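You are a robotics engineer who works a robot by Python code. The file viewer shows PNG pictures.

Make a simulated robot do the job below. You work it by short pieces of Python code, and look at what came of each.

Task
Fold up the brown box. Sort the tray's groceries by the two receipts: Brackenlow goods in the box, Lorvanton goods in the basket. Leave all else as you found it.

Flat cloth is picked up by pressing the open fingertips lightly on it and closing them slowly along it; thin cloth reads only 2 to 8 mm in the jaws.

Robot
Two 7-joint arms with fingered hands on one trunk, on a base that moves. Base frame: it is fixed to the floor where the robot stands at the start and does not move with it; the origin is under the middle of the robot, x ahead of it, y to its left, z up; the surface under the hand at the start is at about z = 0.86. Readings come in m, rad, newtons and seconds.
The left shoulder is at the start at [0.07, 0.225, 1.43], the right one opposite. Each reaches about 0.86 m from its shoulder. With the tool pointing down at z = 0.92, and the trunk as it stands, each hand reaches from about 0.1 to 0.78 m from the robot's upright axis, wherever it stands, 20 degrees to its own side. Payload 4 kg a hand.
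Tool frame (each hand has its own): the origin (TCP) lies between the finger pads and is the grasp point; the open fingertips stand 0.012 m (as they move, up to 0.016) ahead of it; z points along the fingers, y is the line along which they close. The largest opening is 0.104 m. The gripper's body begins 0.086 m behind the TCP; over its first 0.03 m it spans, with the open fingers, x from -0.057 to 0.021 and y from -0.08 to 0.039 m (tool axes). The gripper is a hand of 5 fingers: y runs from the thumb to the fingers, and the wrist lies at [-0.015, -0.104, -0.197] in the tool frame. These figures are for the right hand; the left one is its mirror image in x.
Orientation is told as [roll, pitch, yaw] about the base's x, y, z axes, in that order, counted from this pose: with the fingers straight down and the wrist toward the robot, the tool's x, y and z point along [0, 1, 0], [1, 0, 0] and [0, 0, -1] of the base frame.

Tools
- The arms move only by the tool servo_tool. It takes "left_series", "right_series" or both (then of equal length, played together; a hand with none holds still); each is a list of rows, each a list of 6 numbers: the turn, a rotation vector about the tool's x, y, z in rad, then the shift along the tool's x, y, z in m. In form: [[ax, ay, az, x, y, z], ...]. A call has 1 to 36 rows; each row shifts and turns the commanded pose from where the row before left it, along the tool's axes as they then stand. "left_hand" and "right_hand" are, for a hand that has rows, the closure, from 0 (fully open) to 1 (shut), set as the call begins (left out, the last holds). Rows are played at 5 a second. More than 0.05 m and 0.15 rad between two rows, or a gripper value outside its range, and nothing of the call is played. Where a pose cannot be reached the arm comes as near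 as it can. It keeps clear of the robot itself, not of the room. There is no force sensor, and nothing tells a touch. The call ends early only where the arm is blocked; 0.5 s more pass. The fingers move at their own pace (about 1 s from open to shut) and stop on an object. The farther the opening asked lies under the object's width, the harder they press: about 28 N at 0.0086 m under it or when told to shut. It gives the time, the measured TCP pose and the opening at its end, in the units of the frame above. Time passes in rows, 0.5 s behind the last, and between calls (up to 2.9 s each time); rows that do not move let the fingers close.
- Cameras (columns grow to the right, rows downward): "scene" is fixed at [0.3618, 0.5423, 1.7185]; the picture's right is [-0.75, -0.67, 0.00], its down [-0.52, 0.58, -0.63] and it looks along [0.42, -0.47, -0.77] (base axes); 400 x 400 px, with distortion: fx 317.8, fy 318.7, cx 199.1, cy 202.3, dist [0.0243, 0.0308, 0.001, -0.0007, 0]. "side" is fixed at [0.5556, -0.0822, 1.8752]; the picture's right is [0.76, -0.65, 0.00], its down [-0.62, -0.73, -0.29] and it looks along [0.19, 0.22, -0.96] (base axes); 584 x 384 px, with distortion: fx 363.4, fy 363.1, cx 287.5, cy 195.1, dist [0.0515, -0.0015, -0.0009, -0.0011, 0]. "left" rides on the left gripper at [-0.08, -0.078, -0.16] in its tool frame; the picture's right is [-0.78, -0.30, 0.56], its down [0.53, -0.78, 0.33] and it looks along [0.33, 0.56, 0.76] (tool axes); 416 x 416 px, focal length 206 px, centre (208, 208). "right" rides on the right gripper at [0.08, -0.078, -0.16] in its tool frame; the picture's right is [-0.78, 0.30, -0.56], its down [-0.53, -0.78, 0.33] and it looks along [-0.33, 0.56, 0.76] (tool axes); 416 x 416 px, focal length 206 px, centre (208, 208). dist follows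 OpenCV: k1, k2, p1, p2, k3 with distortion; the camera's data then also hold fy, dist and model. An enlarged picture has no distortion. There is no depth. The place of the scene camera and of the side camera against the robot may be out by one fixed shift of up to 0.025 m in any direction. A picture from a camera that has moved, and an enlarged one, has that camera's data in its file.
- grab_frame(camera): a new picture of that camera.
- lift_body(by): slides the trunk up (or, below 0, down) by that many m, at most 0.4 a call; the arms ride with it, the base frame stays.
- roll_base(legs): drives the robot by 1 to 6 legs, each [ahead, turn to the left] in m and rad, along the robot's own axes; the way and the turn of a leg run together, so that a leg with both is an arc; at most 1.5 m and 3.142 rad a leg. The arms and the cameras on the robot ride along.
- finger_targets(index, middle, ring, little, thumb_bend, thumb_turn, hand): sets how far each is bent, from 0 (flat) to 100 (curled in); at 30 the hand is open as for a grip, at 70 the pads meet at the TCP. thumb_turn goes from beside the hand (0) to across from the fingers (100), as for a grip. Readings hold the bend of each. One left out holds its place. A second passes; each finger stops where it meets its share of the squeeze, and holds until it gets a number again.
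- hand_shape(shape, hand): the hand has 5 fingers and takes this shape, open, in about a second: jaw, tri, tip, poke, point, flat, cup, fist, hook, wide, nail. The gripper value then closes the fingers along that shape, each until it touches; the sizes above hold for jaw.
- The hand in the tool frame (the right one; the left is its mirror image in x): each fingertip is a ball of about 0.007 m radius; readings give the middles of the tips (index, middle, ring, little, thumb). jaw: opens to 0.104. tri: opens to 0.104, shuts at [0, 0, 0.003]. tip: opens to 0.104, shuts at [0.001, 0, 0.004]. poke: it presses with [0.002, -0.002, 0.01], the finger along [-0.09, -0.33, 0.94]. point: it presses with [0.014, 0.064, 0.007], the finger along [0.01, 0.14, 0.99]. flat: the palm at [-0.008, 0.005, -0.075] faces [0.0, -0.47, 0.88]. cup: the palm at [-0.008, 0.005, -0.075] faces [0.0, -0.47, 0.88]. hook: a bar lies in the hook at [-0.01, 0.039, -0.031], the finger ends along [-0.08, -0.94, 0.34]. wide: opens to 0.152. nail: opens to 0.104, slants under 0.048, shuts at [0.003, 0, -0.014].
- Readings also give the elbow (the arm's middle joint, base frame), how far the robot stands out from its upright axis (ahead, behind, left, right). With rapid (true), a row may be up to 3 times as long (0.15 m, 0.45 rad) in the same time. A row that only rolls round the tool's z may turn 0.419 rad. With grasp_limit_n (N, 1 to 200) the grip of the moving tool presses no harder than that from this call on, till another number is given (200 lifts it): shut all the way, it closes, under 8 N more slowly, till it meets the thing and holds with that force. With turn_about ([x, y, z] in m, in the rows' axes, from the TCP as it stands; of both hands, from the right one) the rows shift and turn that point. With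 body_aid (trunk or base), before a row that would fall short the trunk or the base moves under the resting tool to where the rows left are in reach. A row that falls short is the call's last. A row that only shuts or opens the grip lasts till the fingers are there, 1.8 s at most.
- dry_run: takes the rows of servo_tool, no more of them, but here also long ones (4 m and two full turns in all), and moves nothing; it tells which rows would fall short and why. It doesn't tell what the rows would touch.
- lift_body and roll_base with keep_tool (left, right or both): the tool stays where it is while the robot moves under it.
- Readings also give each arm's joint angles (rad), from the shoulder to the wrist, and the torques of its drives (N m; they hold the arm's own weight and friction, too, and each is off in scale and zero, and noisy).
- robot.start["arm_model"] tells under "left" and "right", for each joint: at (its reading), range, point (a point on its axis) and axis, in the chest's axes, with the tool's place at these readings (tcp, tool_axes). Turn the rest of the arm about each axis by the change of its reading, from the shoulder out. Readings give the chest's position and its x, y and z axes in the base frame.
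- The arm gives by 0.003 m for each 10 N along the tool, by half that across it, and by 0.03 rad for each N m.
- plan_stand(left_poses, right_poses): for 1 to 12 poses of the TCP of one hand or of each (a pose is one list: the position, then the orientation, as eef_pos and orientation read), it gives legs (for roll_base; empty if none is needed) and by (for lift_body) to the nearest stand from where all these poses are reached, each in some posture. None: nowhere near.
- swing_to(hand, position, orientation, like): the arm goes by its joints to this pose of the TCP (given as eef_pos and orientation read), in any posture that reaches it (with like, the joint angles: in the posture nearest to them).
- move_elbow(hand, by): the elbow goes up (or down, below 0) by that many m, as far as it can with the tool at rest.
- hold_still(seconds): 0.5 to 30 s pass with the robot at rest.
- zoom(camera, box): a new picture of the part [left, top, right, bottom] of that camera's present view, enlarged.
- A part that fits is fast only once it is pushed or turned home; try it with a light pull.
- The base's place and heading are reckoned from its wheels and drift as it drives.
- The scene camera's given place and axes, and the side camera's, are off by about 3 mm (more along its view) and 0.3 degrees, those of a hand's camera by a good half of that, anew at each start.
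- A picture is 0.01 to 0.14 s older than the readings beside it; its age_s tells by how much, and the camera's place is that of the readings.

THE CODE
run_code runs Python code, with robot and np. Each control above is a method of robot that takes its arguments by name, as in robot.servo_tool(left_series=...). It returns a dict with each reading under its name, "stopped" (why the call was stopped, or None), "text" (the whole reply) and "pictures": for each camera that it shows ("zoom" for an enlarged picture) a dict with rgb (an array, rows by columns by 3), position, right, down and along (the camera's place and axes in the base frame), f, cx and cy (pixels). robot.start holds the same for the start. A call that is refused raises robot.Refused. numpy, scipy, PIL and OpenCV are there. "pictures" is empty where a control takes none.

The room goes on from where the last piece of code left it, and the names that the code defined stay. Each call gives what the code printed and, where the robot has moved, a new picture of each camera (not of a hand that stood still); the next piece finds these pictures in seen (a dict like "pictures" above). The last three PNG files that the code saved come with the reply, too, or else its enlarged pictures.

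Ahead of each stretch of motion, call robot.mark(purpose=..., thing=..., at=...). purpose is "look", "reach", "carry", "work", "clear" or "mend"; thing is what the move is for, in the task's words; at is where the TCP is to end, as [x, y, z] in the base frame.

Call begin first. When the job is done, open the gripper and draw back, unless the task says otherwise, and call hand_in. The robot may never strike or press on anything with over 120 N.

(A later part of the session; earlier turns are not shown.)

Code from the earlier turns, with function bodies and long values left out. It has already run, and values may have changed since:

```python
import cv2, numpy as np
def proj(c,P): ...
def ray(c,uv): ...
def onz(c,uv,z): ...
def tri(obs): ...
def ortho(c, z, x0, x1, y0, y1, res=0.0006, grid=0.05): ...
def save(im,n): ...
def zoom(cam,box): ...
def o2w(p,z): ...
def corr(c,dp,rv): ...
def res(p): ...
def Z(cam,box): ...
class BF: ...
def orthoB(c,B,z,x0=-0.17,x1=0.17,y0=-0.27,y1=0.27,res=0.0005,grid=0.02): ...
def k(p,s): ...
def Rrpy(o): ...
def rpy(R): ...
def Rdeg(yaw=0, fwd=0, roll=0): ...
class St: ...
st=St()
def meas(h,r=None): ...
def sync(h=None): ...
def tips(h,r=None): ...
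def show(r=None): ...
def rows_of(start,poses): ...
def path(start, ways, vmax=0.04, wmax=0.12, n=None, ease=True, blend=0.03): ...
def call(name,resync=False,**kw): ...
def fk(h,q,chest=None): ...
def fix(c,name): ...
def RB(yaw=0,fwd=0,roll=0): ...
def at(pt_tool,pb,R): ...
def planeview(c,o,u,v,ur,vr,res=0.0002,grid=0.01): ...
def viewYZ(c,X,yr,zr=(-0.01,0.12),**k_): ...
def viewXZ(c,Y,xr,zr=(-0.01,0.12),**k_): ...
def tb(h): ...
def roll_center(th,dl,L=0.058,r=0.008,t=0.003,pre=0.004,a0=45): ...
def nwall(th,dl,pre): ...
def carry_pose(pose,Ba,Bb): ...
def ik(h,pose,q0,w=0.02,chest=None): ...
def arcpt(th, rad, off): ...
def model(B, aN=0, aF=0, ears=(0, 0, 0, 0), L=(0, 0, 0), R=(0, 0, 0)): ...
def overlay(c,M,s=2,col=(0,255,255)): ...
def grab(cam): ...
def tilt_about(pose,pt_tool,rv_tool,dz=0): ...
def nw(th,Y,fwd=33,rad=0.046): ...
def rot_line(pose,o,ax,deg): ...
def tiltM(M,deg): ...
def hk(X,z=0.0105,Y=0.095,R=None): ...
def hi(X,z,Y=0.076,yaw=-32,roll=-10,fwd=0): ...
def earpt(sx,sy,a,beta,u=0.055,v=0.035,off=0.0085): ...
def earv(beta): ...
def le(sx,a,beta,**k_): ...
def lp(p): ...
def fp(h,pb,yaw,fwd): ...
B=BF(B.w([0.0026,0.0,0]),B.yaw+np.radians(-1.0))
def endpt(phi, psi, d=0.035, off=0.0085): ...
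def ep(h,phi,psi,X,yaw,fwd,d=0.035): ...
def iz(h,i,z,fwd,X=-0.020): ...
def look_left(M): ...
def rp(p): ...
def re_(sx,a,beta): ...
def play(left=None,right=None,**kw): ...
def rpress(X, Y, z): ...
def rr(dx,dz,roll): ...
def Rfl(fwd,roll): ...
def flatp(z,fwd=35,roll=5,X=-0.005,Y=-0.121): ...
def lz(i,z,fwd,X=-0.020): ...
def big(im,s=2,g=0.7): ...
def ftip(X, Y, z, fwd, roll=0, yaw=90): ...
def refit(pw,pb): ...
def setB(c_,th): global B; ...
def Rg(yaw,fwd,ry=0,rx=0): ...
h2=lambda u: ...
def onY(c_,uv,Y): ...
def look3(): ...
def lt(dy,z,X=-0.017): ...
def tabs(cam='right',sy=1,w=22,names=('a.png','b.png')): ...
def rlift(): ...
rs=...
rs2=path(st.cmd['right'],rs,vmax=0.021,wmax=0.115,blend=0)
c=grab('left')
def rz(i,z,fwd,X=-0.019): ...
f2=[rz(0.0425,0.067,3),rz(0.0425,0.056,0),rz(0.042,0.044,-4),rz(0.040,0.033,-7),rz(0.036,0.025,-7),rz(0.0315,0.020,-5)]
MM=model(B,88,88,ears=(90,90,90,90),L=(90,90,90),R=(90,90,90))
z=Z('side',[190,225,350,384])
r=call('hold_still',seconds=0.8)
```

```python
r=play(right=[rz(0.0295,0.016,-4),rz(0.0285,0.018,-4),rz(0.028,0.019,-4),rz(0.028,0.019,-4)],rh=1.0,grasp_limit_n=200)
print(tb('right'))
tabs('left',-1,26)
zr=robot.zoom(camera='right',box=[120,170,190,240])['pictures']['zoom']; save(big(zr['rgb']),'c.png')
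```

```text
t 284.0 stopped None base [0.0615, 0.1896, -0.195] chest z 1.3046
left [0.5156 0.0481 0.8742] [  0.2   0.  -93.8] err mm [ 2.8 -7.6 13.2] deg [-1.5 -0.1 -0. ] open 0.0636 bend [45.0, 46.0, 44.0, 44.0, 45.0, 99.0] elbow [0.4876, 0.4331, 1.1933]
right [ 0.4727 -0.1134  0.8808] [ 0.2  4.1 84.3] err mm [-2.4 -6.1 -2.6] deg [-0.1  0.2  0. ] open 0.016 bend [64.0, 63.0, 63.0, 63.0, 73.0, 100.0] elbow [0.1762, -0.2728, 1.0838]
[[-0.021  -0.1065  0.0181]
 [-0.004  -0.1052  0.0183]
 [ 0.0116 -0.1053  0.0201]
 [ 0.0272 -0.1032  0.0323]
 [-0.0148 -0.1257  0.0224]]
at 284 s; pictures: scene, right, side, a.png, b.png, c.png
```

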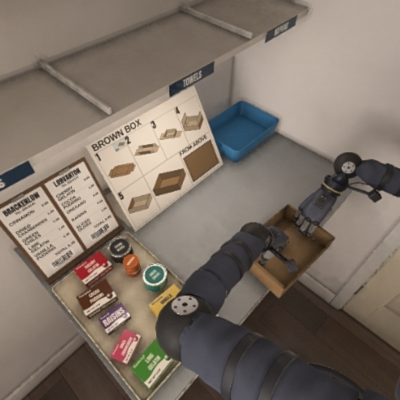

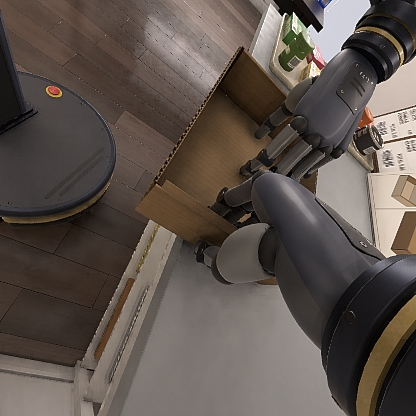

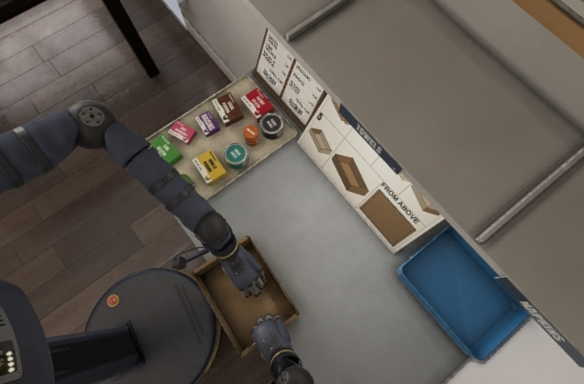

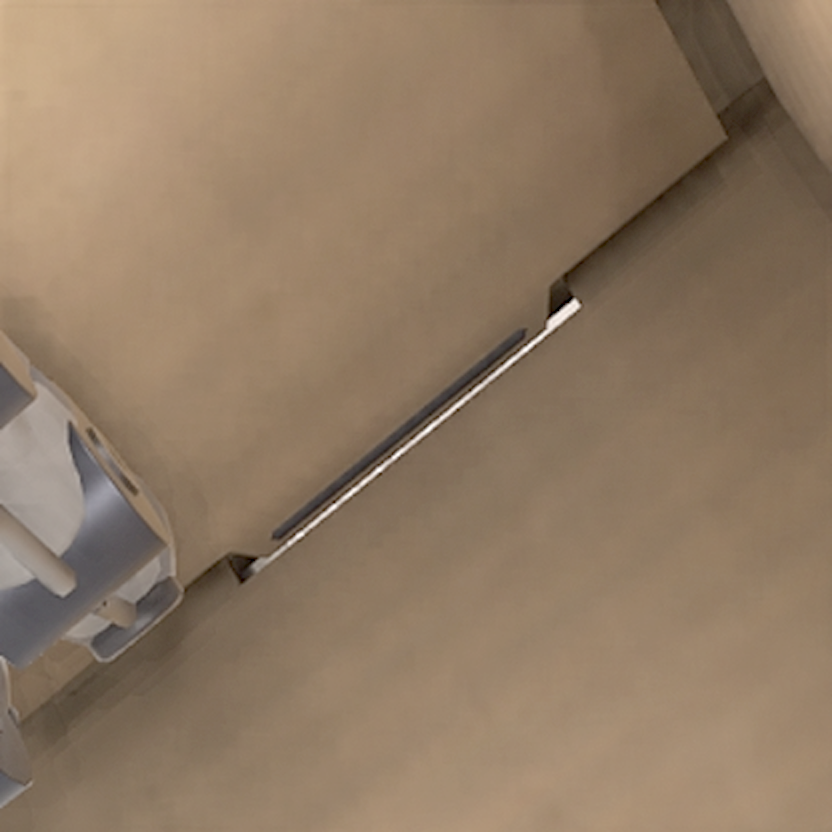

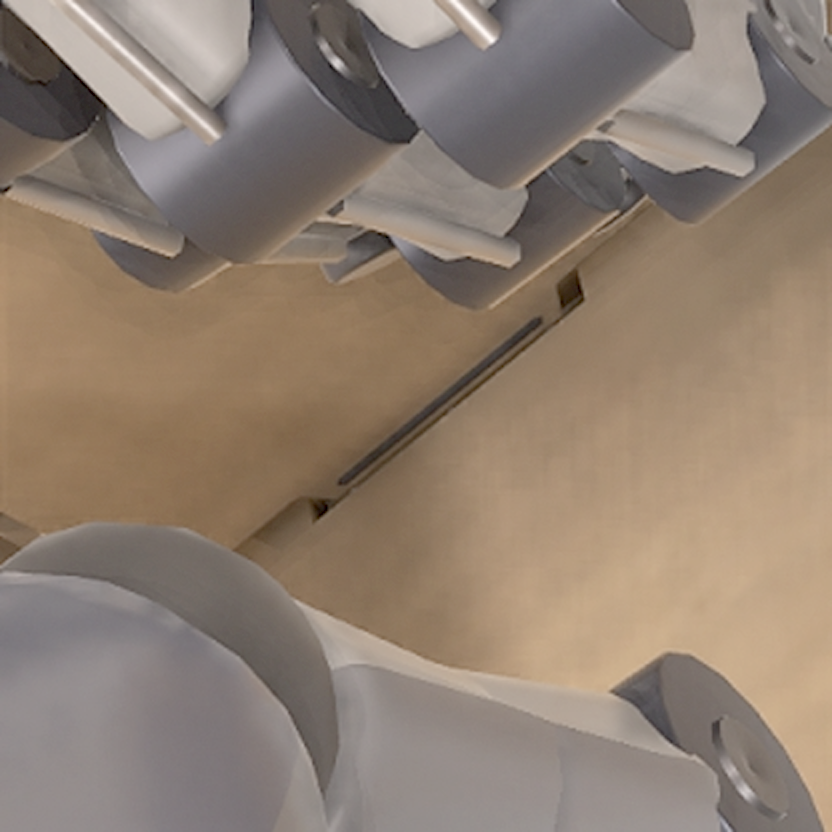

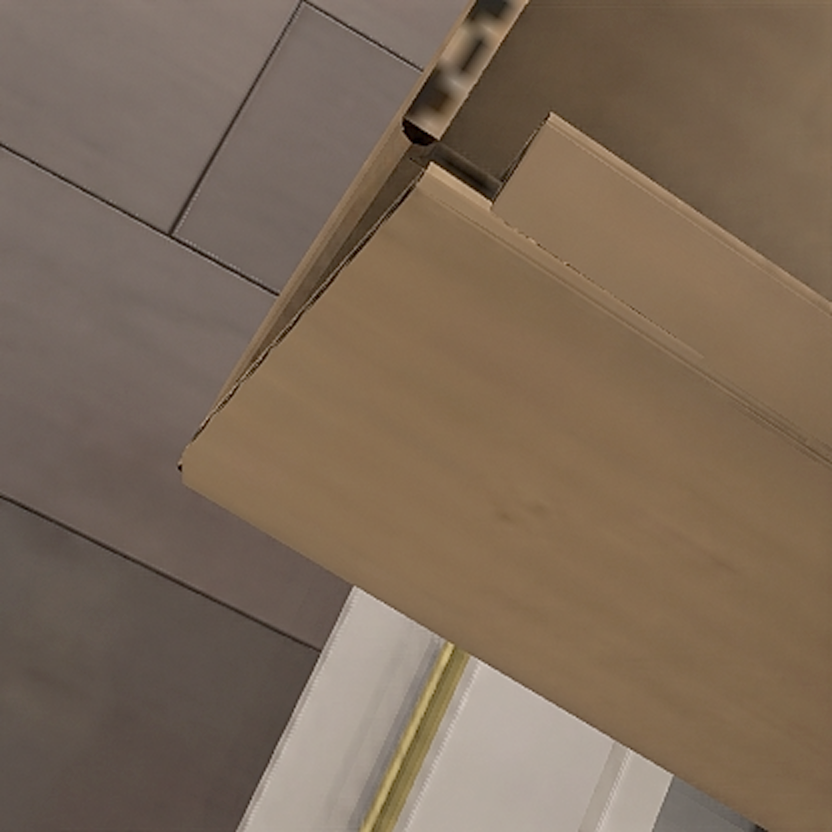

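```python
PKl=np.array([-0.0019,0.0007,0.0038])
def lpk(X,Y,z,yaw=-88,fwd=11,roll=16): return at(PKl,[X,Y,z],Rg(yaw,fwd,roll))
pc,Rc=st.cmd['left']
midl=lpk(0.058,0.015,0.100,-86,5,10)
upl=path(st.cmd['left'],[(B.w([0.010,0.046,0.075]),Rc),midl],vmax=0.04,blend=0.015)
apl=path(midl,[lpk(0.071,-0.085,0.092),lpk(0.067,-0.1135,0.078)],vmax=0.04,blend=0.015)
play(left=upl+apl+[lpk(0.067,-0.110,0.052)],dry=True)
q,e=ik('left',lpk(0.067,-0.110,0.052),st.r['left_joint angles']); print(np.round(q,2),e,np.round(fk('left',q)[2][[1,3,5]],3))
zs=Z('side',[275,295,315,335]); save(big(zs['rgb']),'b.png')
zs2=Z('side',[225,330,265,370]); save(big(zs2['rgb']),'a.png')
```

```text
every row is in reach
left fingertips at the last pose, as now bent (base frame): [[0.551, -0.148, 0.917], [0.568, -0.149, 0.913], [0.584, -0.151, 0.911], [0.602, -0.151, 0.92], [0.559, -0.069, 0.903]]
[ 1.1  -0.22 -1.36  0.49  1.96 -0.95 -0.99] 0.00200959589389072 [[0.173 0.398 1.305]
 [0.435 0.253 1.166]
 [0.63  0.027 1.078]]
at 284 s; pictures: scene, side, b.png, a.png
```

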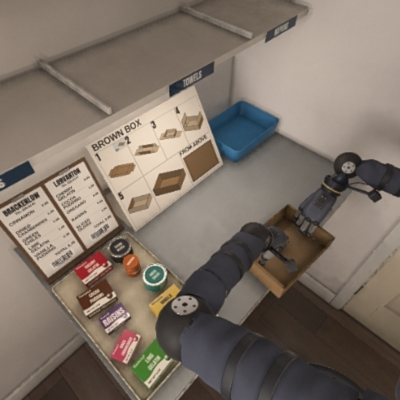

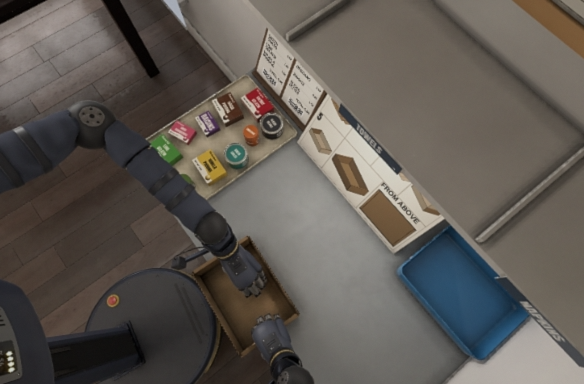

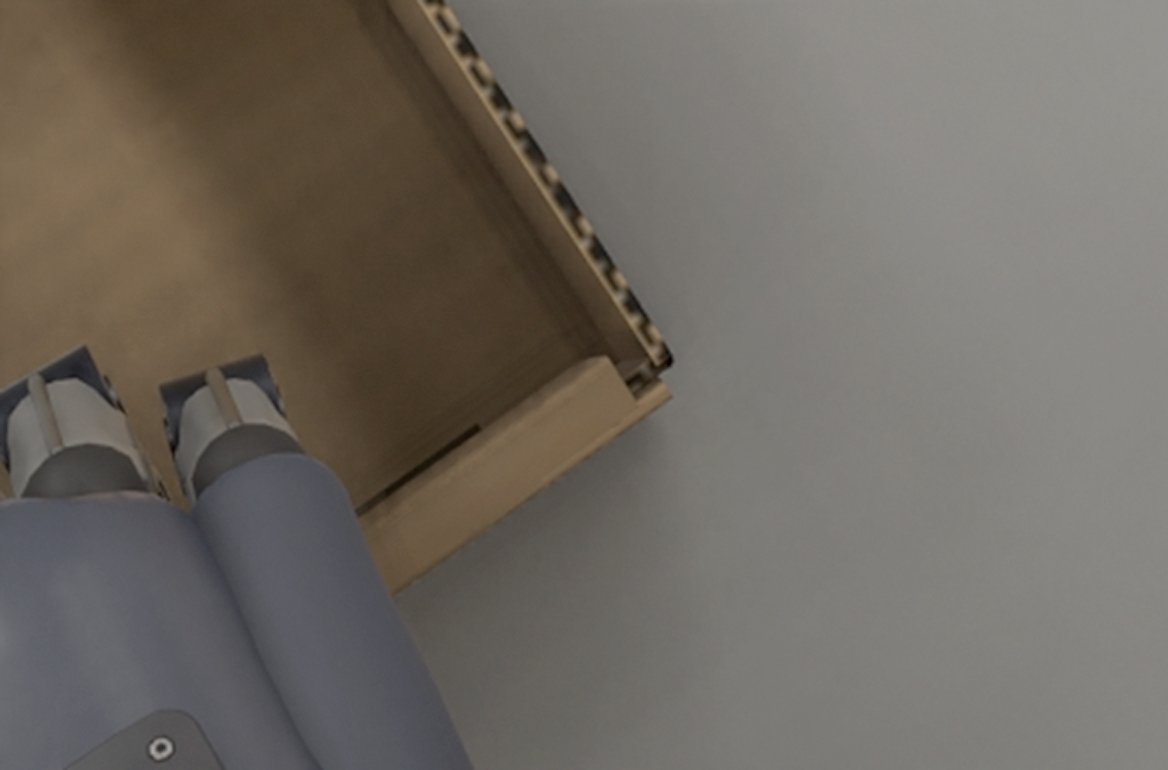

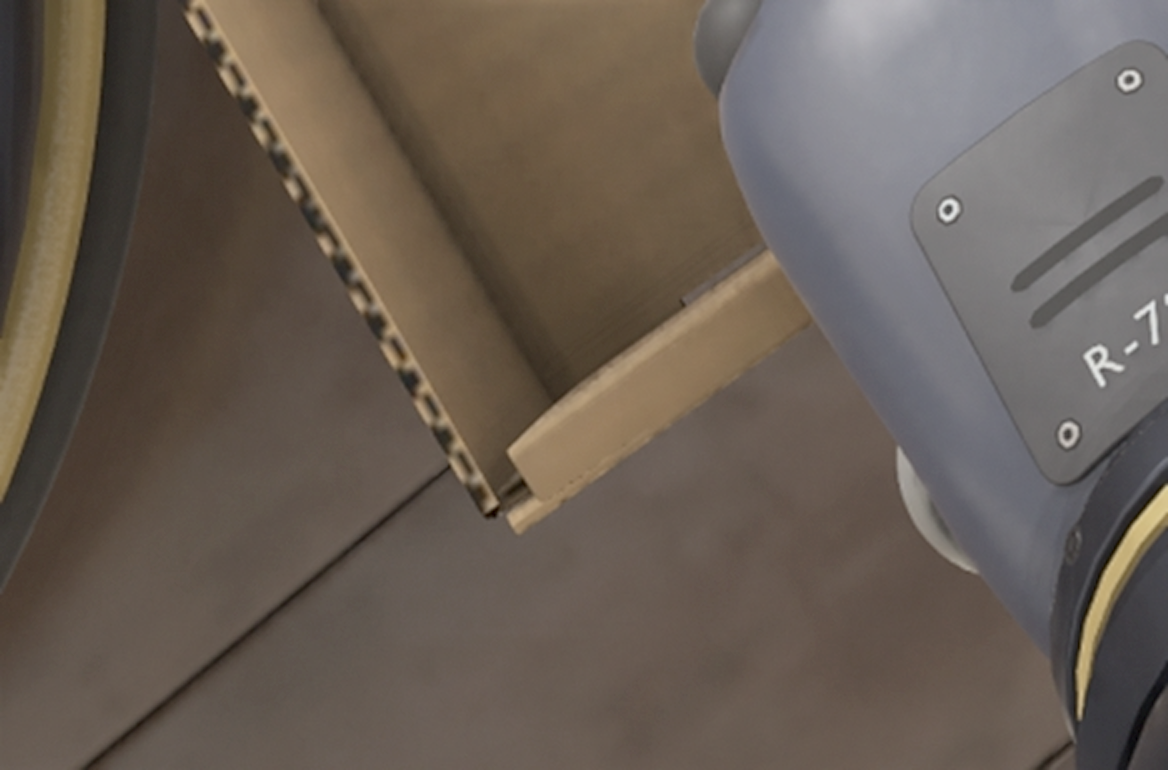

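```python
robot.mark(purpose='reach',thing='brown box, top of the right wall',at=[float(x) for x in apl[-1][0]])
pr,Rr=st.cmd['right']
r=play(left=upl,right=[(pr+[0,-0.001,-0.001],Rr),(pr+[0,-0.003,-0.003],Rr)],grasp_limit_n=16,quiet=True)
r=call('hand_shape',shape='poke',hand='left'); show(); print(tb('right'))
zs=Z('side',[275,295,315,335]); save(big(zs['rgb']),'b.png')
c=grab('left'); u=proj(c,B.w([0.060,-0.113,0.035]))[0]
zl=robot.zoom(camera='left',box=[int(u[0]-35),int(u[1]-35),int(u[0]+35),int(u[1]+35)])['pictures']['zoom']; save(big(zl['rgb']),'a.png')
```

```text
t 287.3 stopped None base [0.0615, 0.1896, -0.193] chest z 1.3046
left [0.5617 0.0141 0.9628] [ -9.9  -4.  -90.9] err mm [ 0.  -3.6  0.4] deg [ 0.2 -0.2  0. ] open 0.0 bend [67.0, 90.0, 93.0, 92.0, 100.0, 95.0] elbow [0.4914, 0.4111, 1.2118]
right [ 0.4754 -0.1115  0.882 ] [ 0.2  3.7 84.3] err mm [ 0.3 -1.2  1.6] deg [0.3 0.2 0.1] open 0.0116 bend [63.0, 64.0, 64.0, 66.0, 72.0, 100.0] elbow [0.178, -0.2745, 1.0857]
[[-0.0178 -0.1032  0.0194]
 [-0.0017 -0.1041  0.0202]
 [ 0.0152 -0.1048  0.0216]
 [ 0.0292 -0.1056  0.0338]
 [-0.0124 -0.1229  0.0206]]
at 287 s; pictures: scene, right, left, side, b.png, a.png
```

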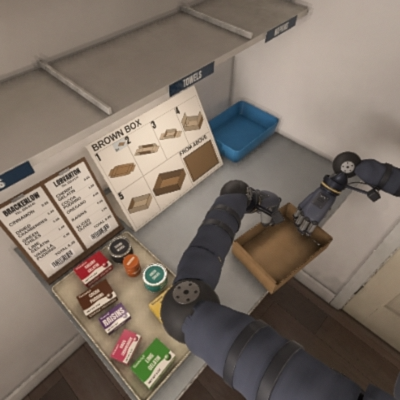

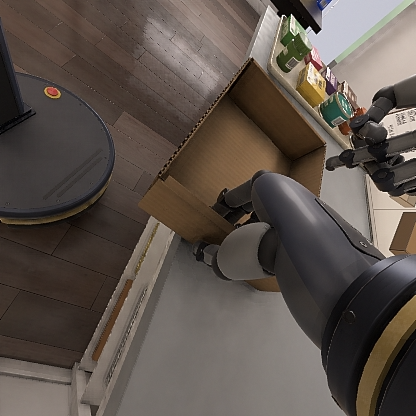

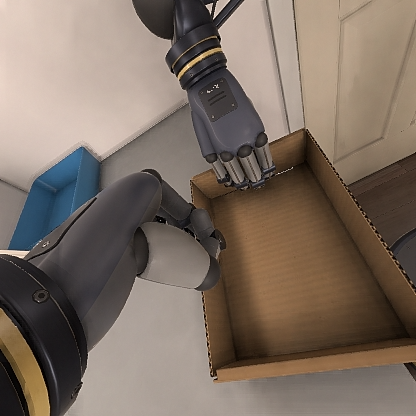

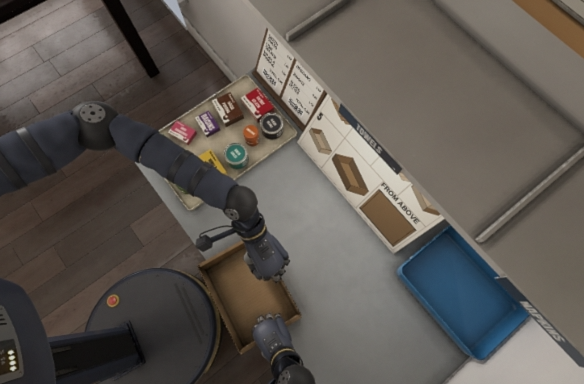

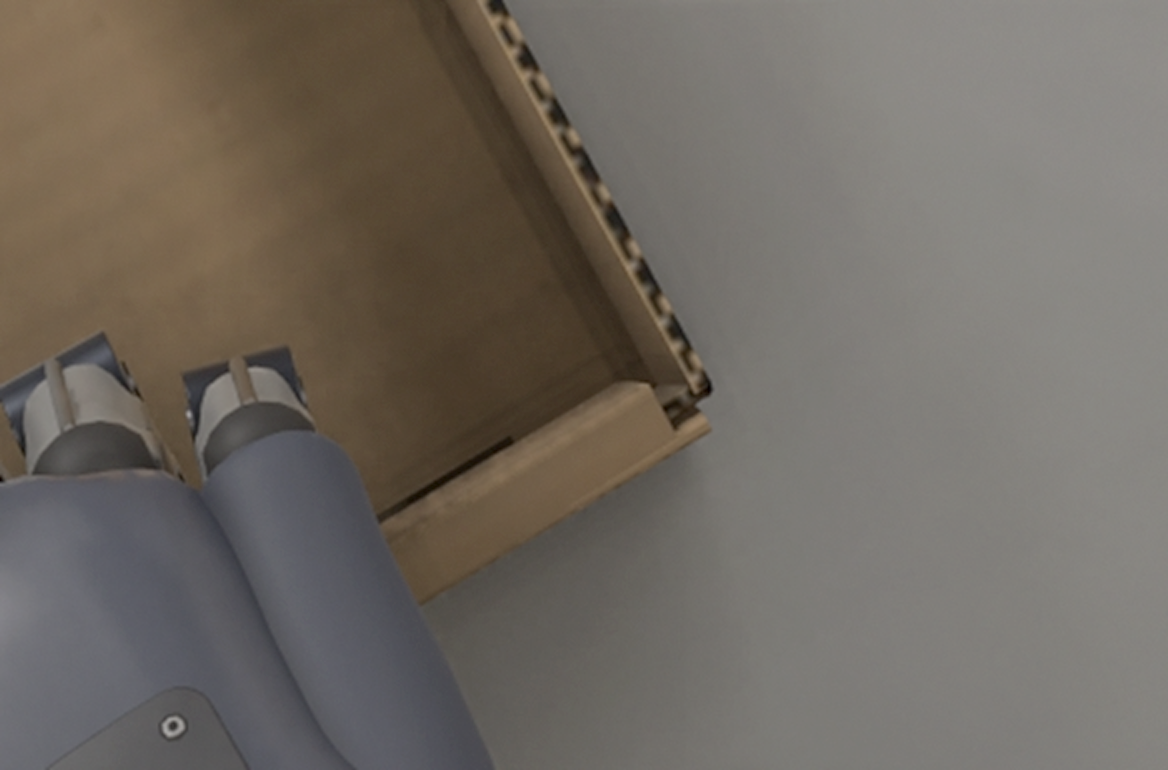

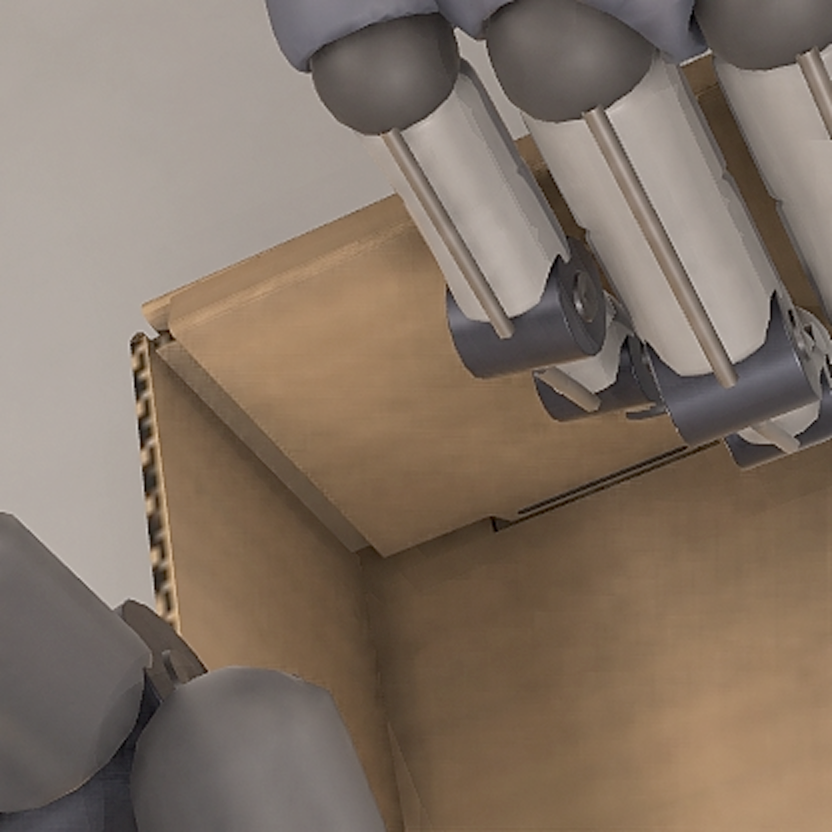

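```python
for nm,a_,b_ in(('inner top',(172,322),(647,383)),('strip outer',(170,294),(678,430)),('outer top',(143,304),(711,430)),('slot end',(495,532),(511,438))):
    p,e=tri([(zl,h2(a_)),(zs,h2(b_))]); print(nm,np.round(B.b(p),4),np.round(e,4))
cs=Z('side',[190,225,350,384]); save(orthoB(cs,B,0.061,x0=-0.11,x1=0.12,y0=-0.15,y1=0.15,res=0.0003,grid=0.02),'b.png')
c=grab('left'); save(orthoB(c,B,0.061,x0=-0.11,x1=0.12,y0=-0.15,y1=0.15,res=0.0003,grid=0.02),'a.png')
```

```text
inner top [ 0.0801 -0.1163  0.0675] [0.0014 0.0014]
strip outer [ 0.0802 -0.1232  0.0655] [0.0013 0.0013]
outer top [ 0.0841 -0.1254  0.0642] [0.0008 0.0008]
slot end [ 0.0623 -0.1137  0.0072] [0.001 0.001]
at 287 s; pictures: b.png, a.png
```

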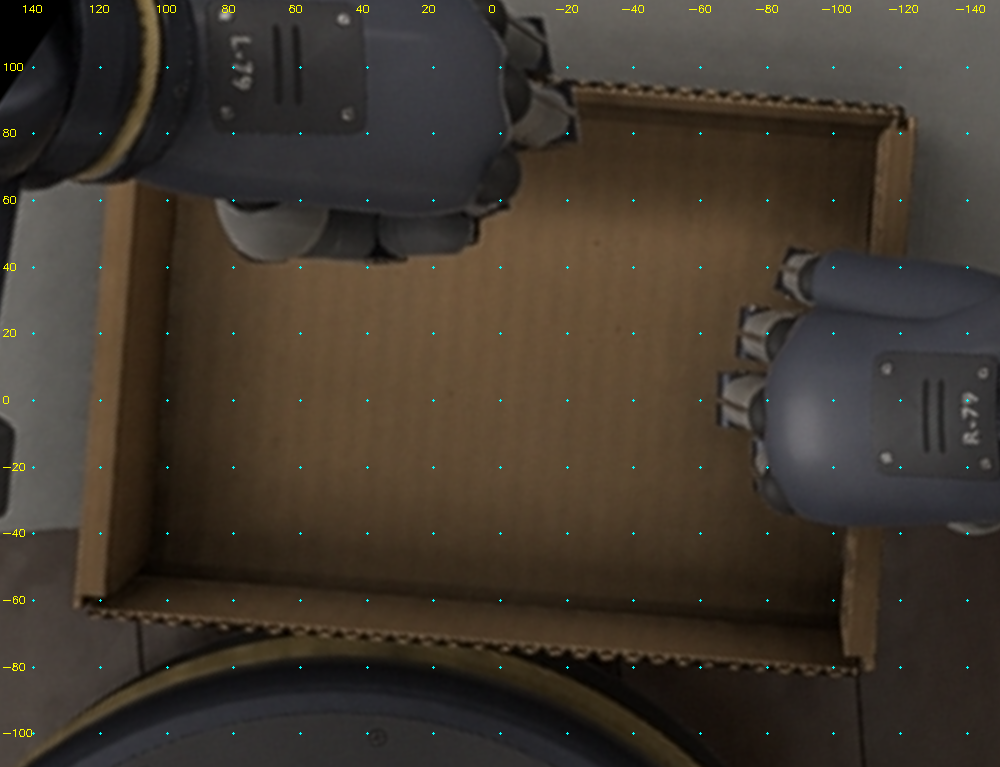

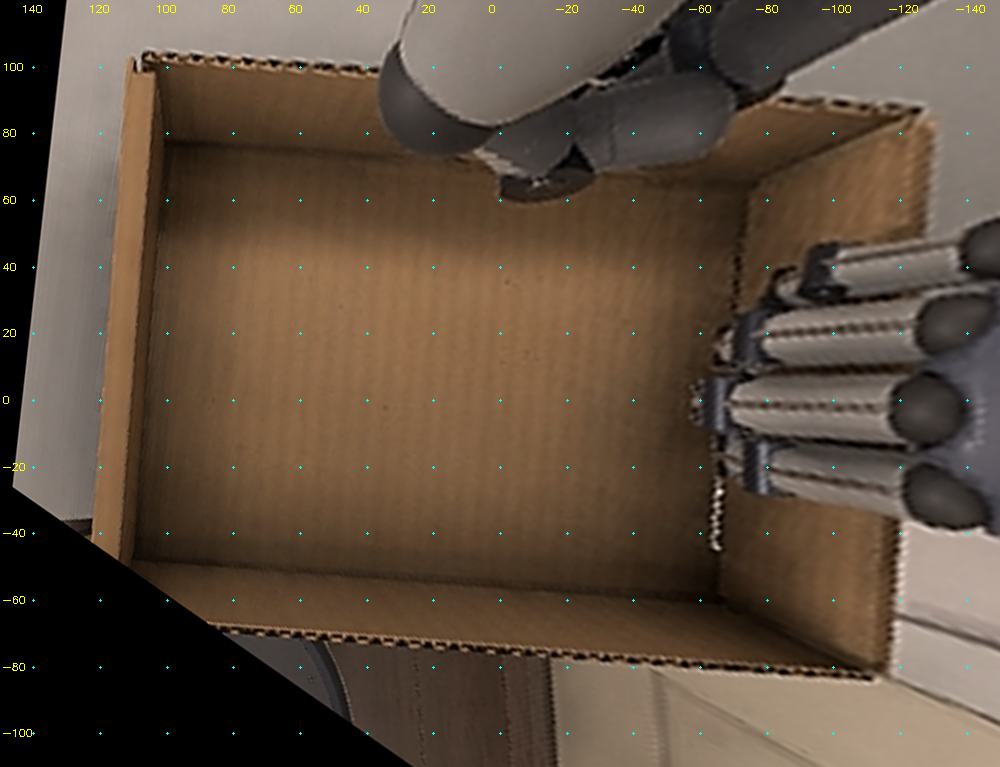

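```python
old=B
c_,th=refit([B.w([0.0841,-0.1250,0]),B.w([-0.081,-0.1125,0]),B.w([-0.062,0.1268,0])],[[.083,-.120],[-.083,-.120],[-.083,.120]]); setB(c_,th)
print(B.b(old.w([0.0801,-0.1163,0.0675])),tb('right'))
Y0=B.b(old.w([0.0801,-0.1163,0.0675]))[1]-0.0022+0.0028
kw_=dict(yaw=-84,fwd=11,roll=16)
apl=path(st.cmd['left'],[lpk(0.071,-0.085,0.094,**kw_),lpk(0.067,Y0,0.080,**kw_)],vmax=0.04,blend=0.015)
play(left=apl+[lpk(0.068,Y0+0.006,0.050,**kw_)],dry=True)
r=play(left=apl); print(tb('left')[0])
```

```text
res mm [[0.3, -0.4], [-0.1, 0.2], [-0.2, 0.2]] c [0.511  0.0074] yaw -10.26
[ 0.078  -0.1113  0.0675] [[-0.0206 -0.1059  0.0194]
 [-0.0045 -0.1056  0.0202]
 [ 0.0124 -0.1049  0.0216]
 [ 0.0264 -0.1046  0.0338]
 [-0.0137 -0.1252  0.0206]]
every row is in reach
left fingertips at the last pose, as now bent (base frame): [[0.559, -0.114, 0.908], [0.583, -0.1, 0.947], [0.601, -0.096, 0.953], [0.615, -0.094, 0.952], [0.563, -0.102, 0.948]]
t 288.9 stopped None base [0.0615, 0.1896, -0.193] chest z 1.3066
left [ 0.5615 -0.1137  0.942 ] [-16.   -8.8 -91.7] err mm [ 1.4 -1.3  0. ] deg [ 0.2 -0.1 -0.2] open 0.0 bend [71.0, 93.0, 95.0, 96.0, 100.0, 100.0] elbow [0.4439, 0.2516, 1.1845]
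right [ 0.4757 -0.1114  0.882 ] [ 0.1  3.7 84.3] err mm [ 0.6 -1.1  1.6] deg [0.3 0.1 0.1] open 0.011 bend [62.0, 64.0, 65.0, 65.0, 72.0, 100.0] elbow [0.1775, -0.2734, 1.0873]
[ 0.0674 -0.1099  0.0811]
at 289 s; pictures: scene, left, side
```

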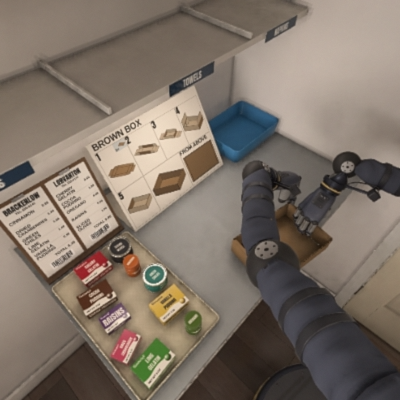

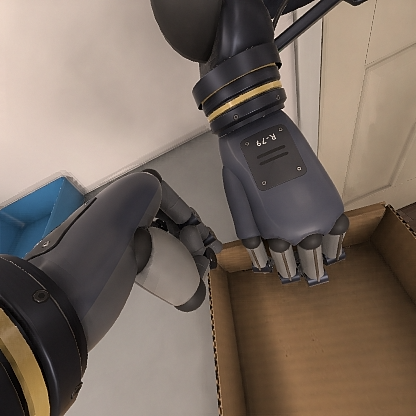

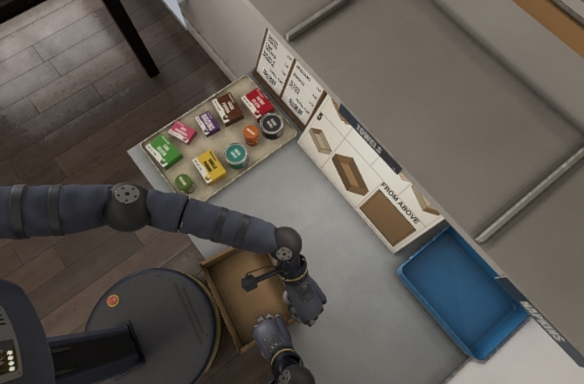

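```python
ls=[lpk(0.066+dx,Y0+dy,z_,**kw_) for dx,dy,z_ in((0,-0.0032,0.073),(0,-0.003,0.067),(0.0005,-0.002,0.061),(0.001,-0.0005,0.055),(0.0015,0.001,0.050))]
pr,Rr=st.cmd['right']
robot.mark(purpose='work',thing='brown box, top of the right wall',at=[float(x) for x in ls[-1][0]])
r=play(left=ls,right=[(pr+[0,0,-d],Rr) for d in(0,0.002,0.004,0.005,0.005)])
print([l for l in r['text'].split('\n') if not l.startswith(('left_','right_','chest'))])
print(tb('left')[0]); print(tb('right'))
tabs('left',-1,24)
zr=robot.zoom(camera='right',box=[125,165,195,235])['pictures']['zoom']; save(big(zr['rgb']),'c.png')
```

```text
t 290.4 stopped None base [0.0616, 0.1896, -0.195] chest z 1.3044
left [ 0.5587 -0.1206  0.9308] [-16.1 -10.1 -91.8] err mm [-2.1 -9.1 18.8] deg [-1.2  0.  -0.3] open 0.0 bend [72.0, 93.0, 95.0, 96.0, 100.0, 100.0] elbow [0.4289, 0.2237, 1.1849]
right [ 0.4737 -0.112   0.8813] [-0.2  3.7 84.2] err mm [-1.4 -1.7  5.9] deg [ 0.3 -0.2 -0.1] open 0.0111 bend [62.0, 64.0, 65.0, 65.0, 72.0, 100.0] elbow [0.1779, -0.276, 1.0879]
['t: 290.4', "left joints allow a turn about the tool's z of: [0.0, -0.524]", "right joints allow a turn about the tool's z of: [3.316, -1.222]", 'trunk travel left (down, up): [-0.8, 0.14]', 'robot x, y, heading: [0.0616, 0.1896, -0.195]', 'stands out: [0.643, 0.27, 0.308, 0.514]']
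[ 0.0662 -0.1151  0.0693]
[[-0.0228 -0.1067  0.0172]
 [-0.0055 -0.1061  0.0192]
 [ 0.0102 -0.1069  0.0227]
 [ 0.0253 -0.1036  0.0335]
 [-0.0147 -0.1259  0.0202]]
at 291 s; pictures: scene, left, side, a.png, b.png, c.png
```

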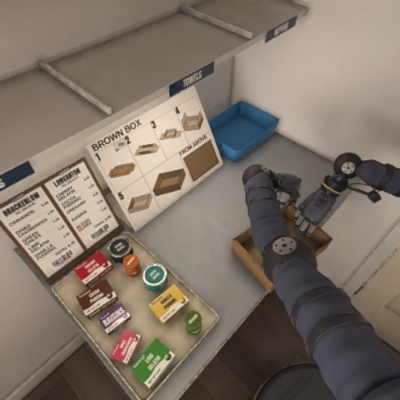

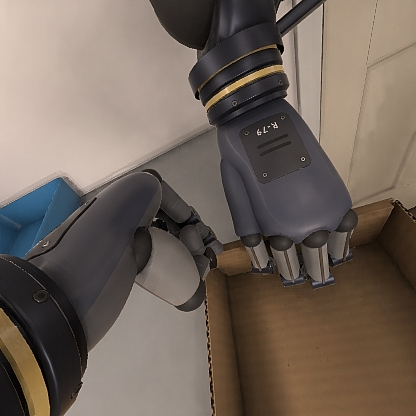

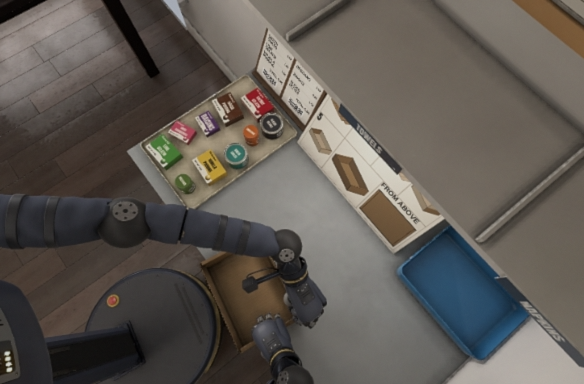

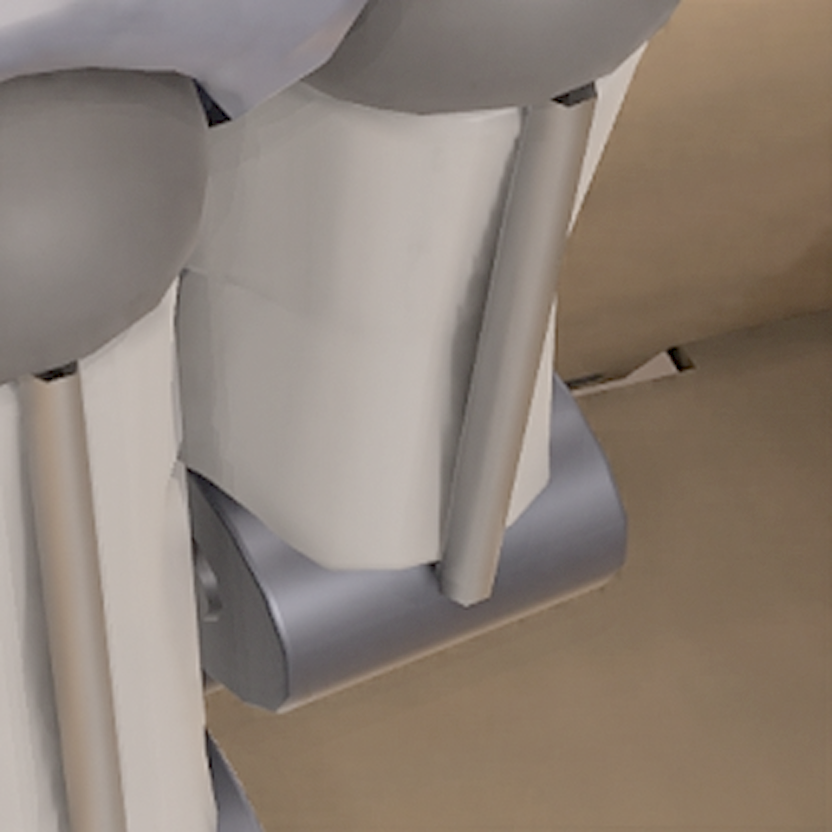

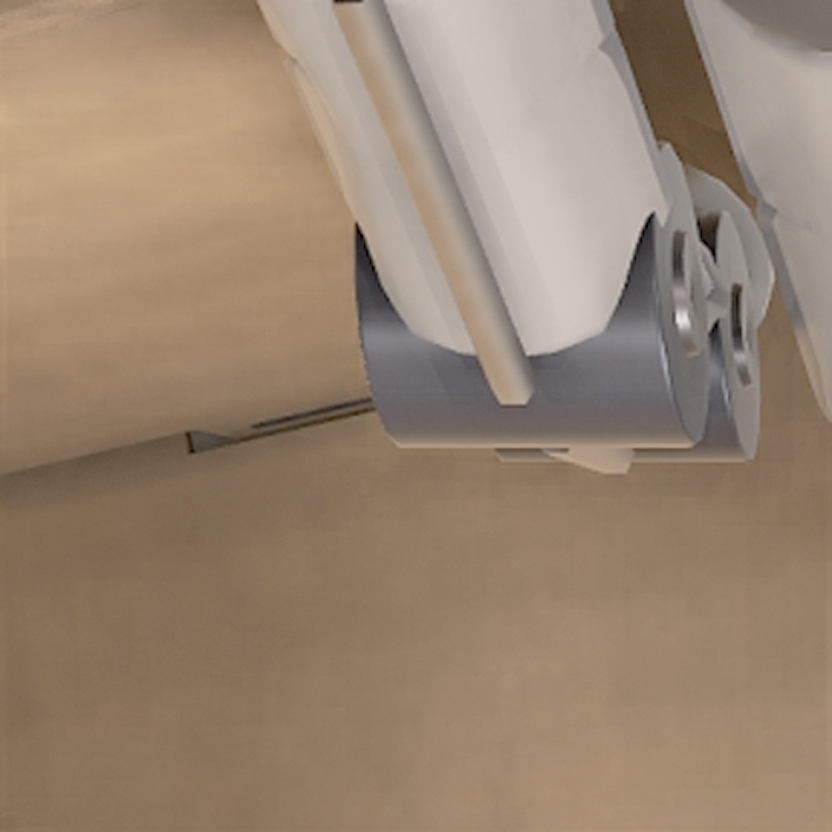

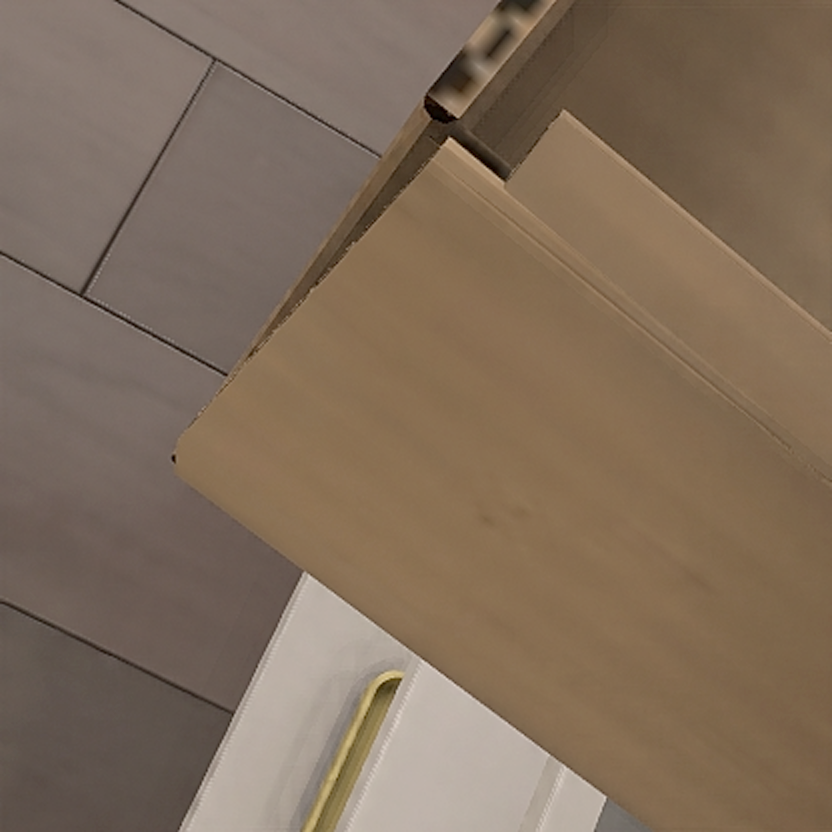

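```python
pr,Rr=st.cmd['right']
r=play(right=[(pr+[0,0,0.003],Rr),(pr+[0,0,0.008],Rr),(pr+[0,0,0.012],Rr)],rh=0.7)
print([l for l in r['text'].split('\n') if not l.startswith(('left_','right_','chest'))])
print(tb('left')[0]); print(tb('right'))
tabs('left',-1,24)
zr=robot.zoom(camera='right',box=[125,165,195,235])['pictures']['zoom']; save(big(zr['rgb']),'c.png')
```

```text
t 292.6 stopped None base [0.0615, 0.1896, -0.193] chest z 1.3044
left [ 0.5566 -0.1197  0.9306] [-16.1 -10.2 -92. ] err mm [-4.2 -8.2 18.6] deg [-1.3  0.  -0.6] open 0.0 bend [66.0, 93.0, 95.0, 96.0, 100.0, 100.0] elbow [0.4276, 0.2228, 1.1859]
right [ 0.475  -0.1117  0.8899] [-0.1  3.8 84.3] err mm [-0.1 -1.4  2.5] deg [ 0.2 -0.1  0.1] open 0.0305 bend [58.0, 58.0, 58.0, 58.0, 59.0, 100.0] elbow [0.1804, -0.279, 1.0908]
['t: 292.6', "right joints allow a turn about the tool's z of: [3.142, -1.745]", 'trunk travel left (down, up): [-0.8, 0.14]', 'robot x, y, heading: [0.0615, 0.1896, -0.193]', 'stands out: [0.641, 0.27, 0.308, 0.515]']
[ 0.0658 -0.1241  0.0685]
[[-0.0214 -0.1023  0.0253]
 [-0.0042 -0.1012  0.0253]
 [ 0.0114 -0.0978  0.0301]
 [ 0.0266 -0.0949  0.0412]
 [-0.0121 -0.1461  0.0289]]
at 293 s; pictures: scene, right, left, side, a.png, b.png, c.png
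```

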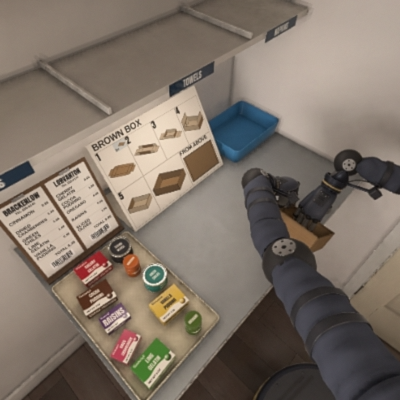

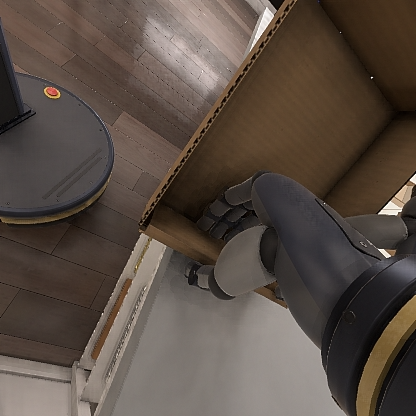

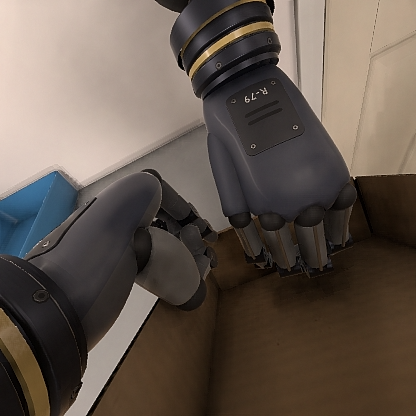

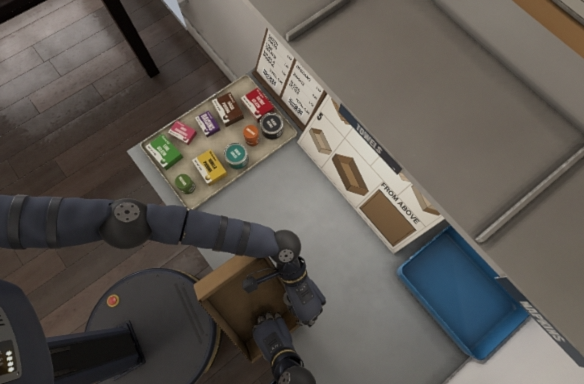

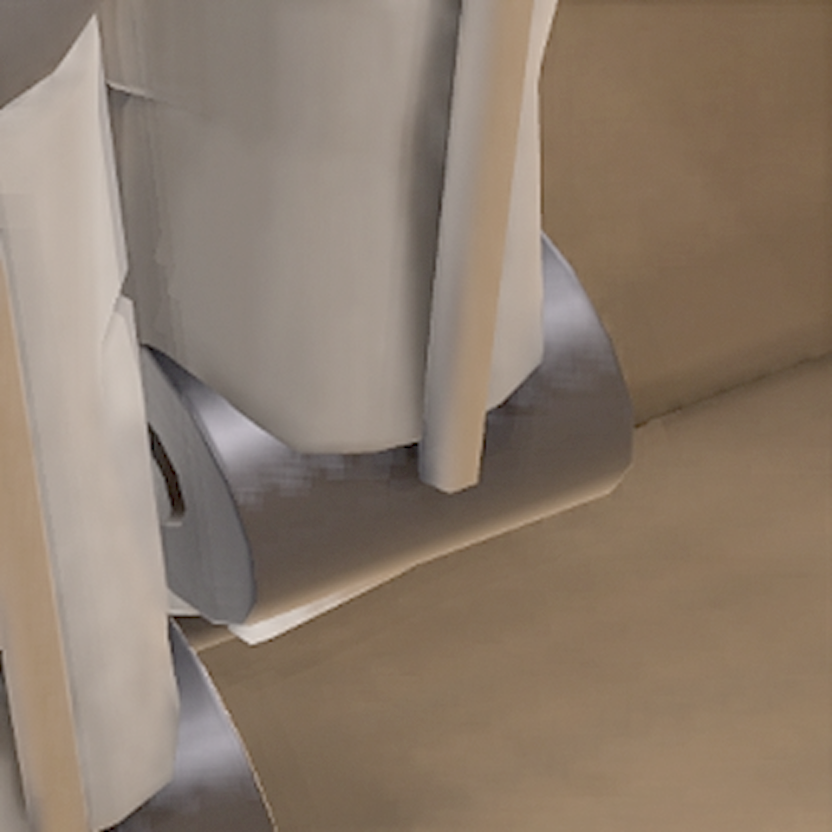

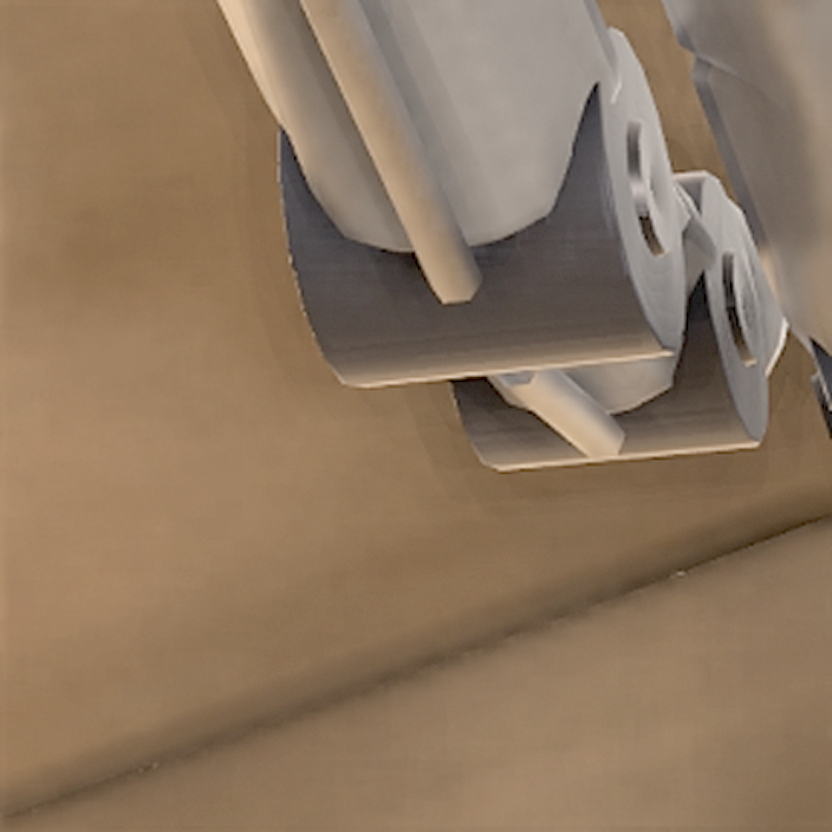

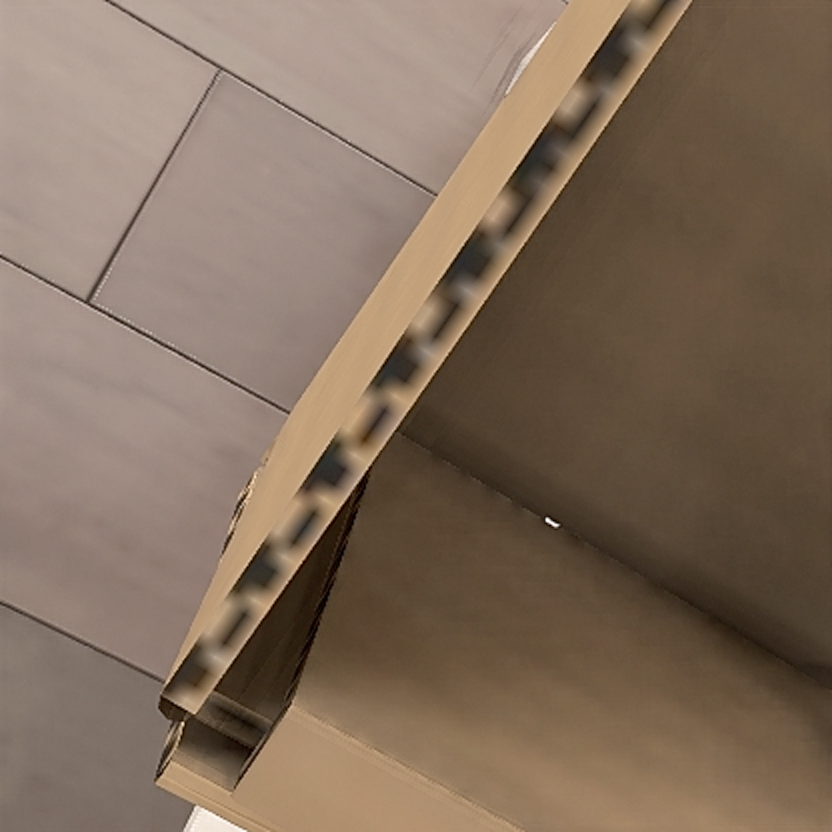

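```python
cs=Z('side',[180,225,350,384]); cr=grab('right'); cc=Z('scene',[230,160,350,280]); cl=grab('left')
save(big(cs['rgb']),'a.png'); save(big(cr['rgb']),'b.png'); save(big(cc['rgb']),'c.png')
print(st.r['left_joint torques'],st.r['right_joint torques'],B.b(cl['position']))
```

```text
[3.99, 5.26, -4.53, -4.25, -4.04, 1.39, -0.74] [9.89, 7.14, 6.6, 5.09, 0.69, 0.21, 0.06] [ 0.0214 -0.0166  0.2205]
at 293 s; pictures: a.png, b.png, c.png
```

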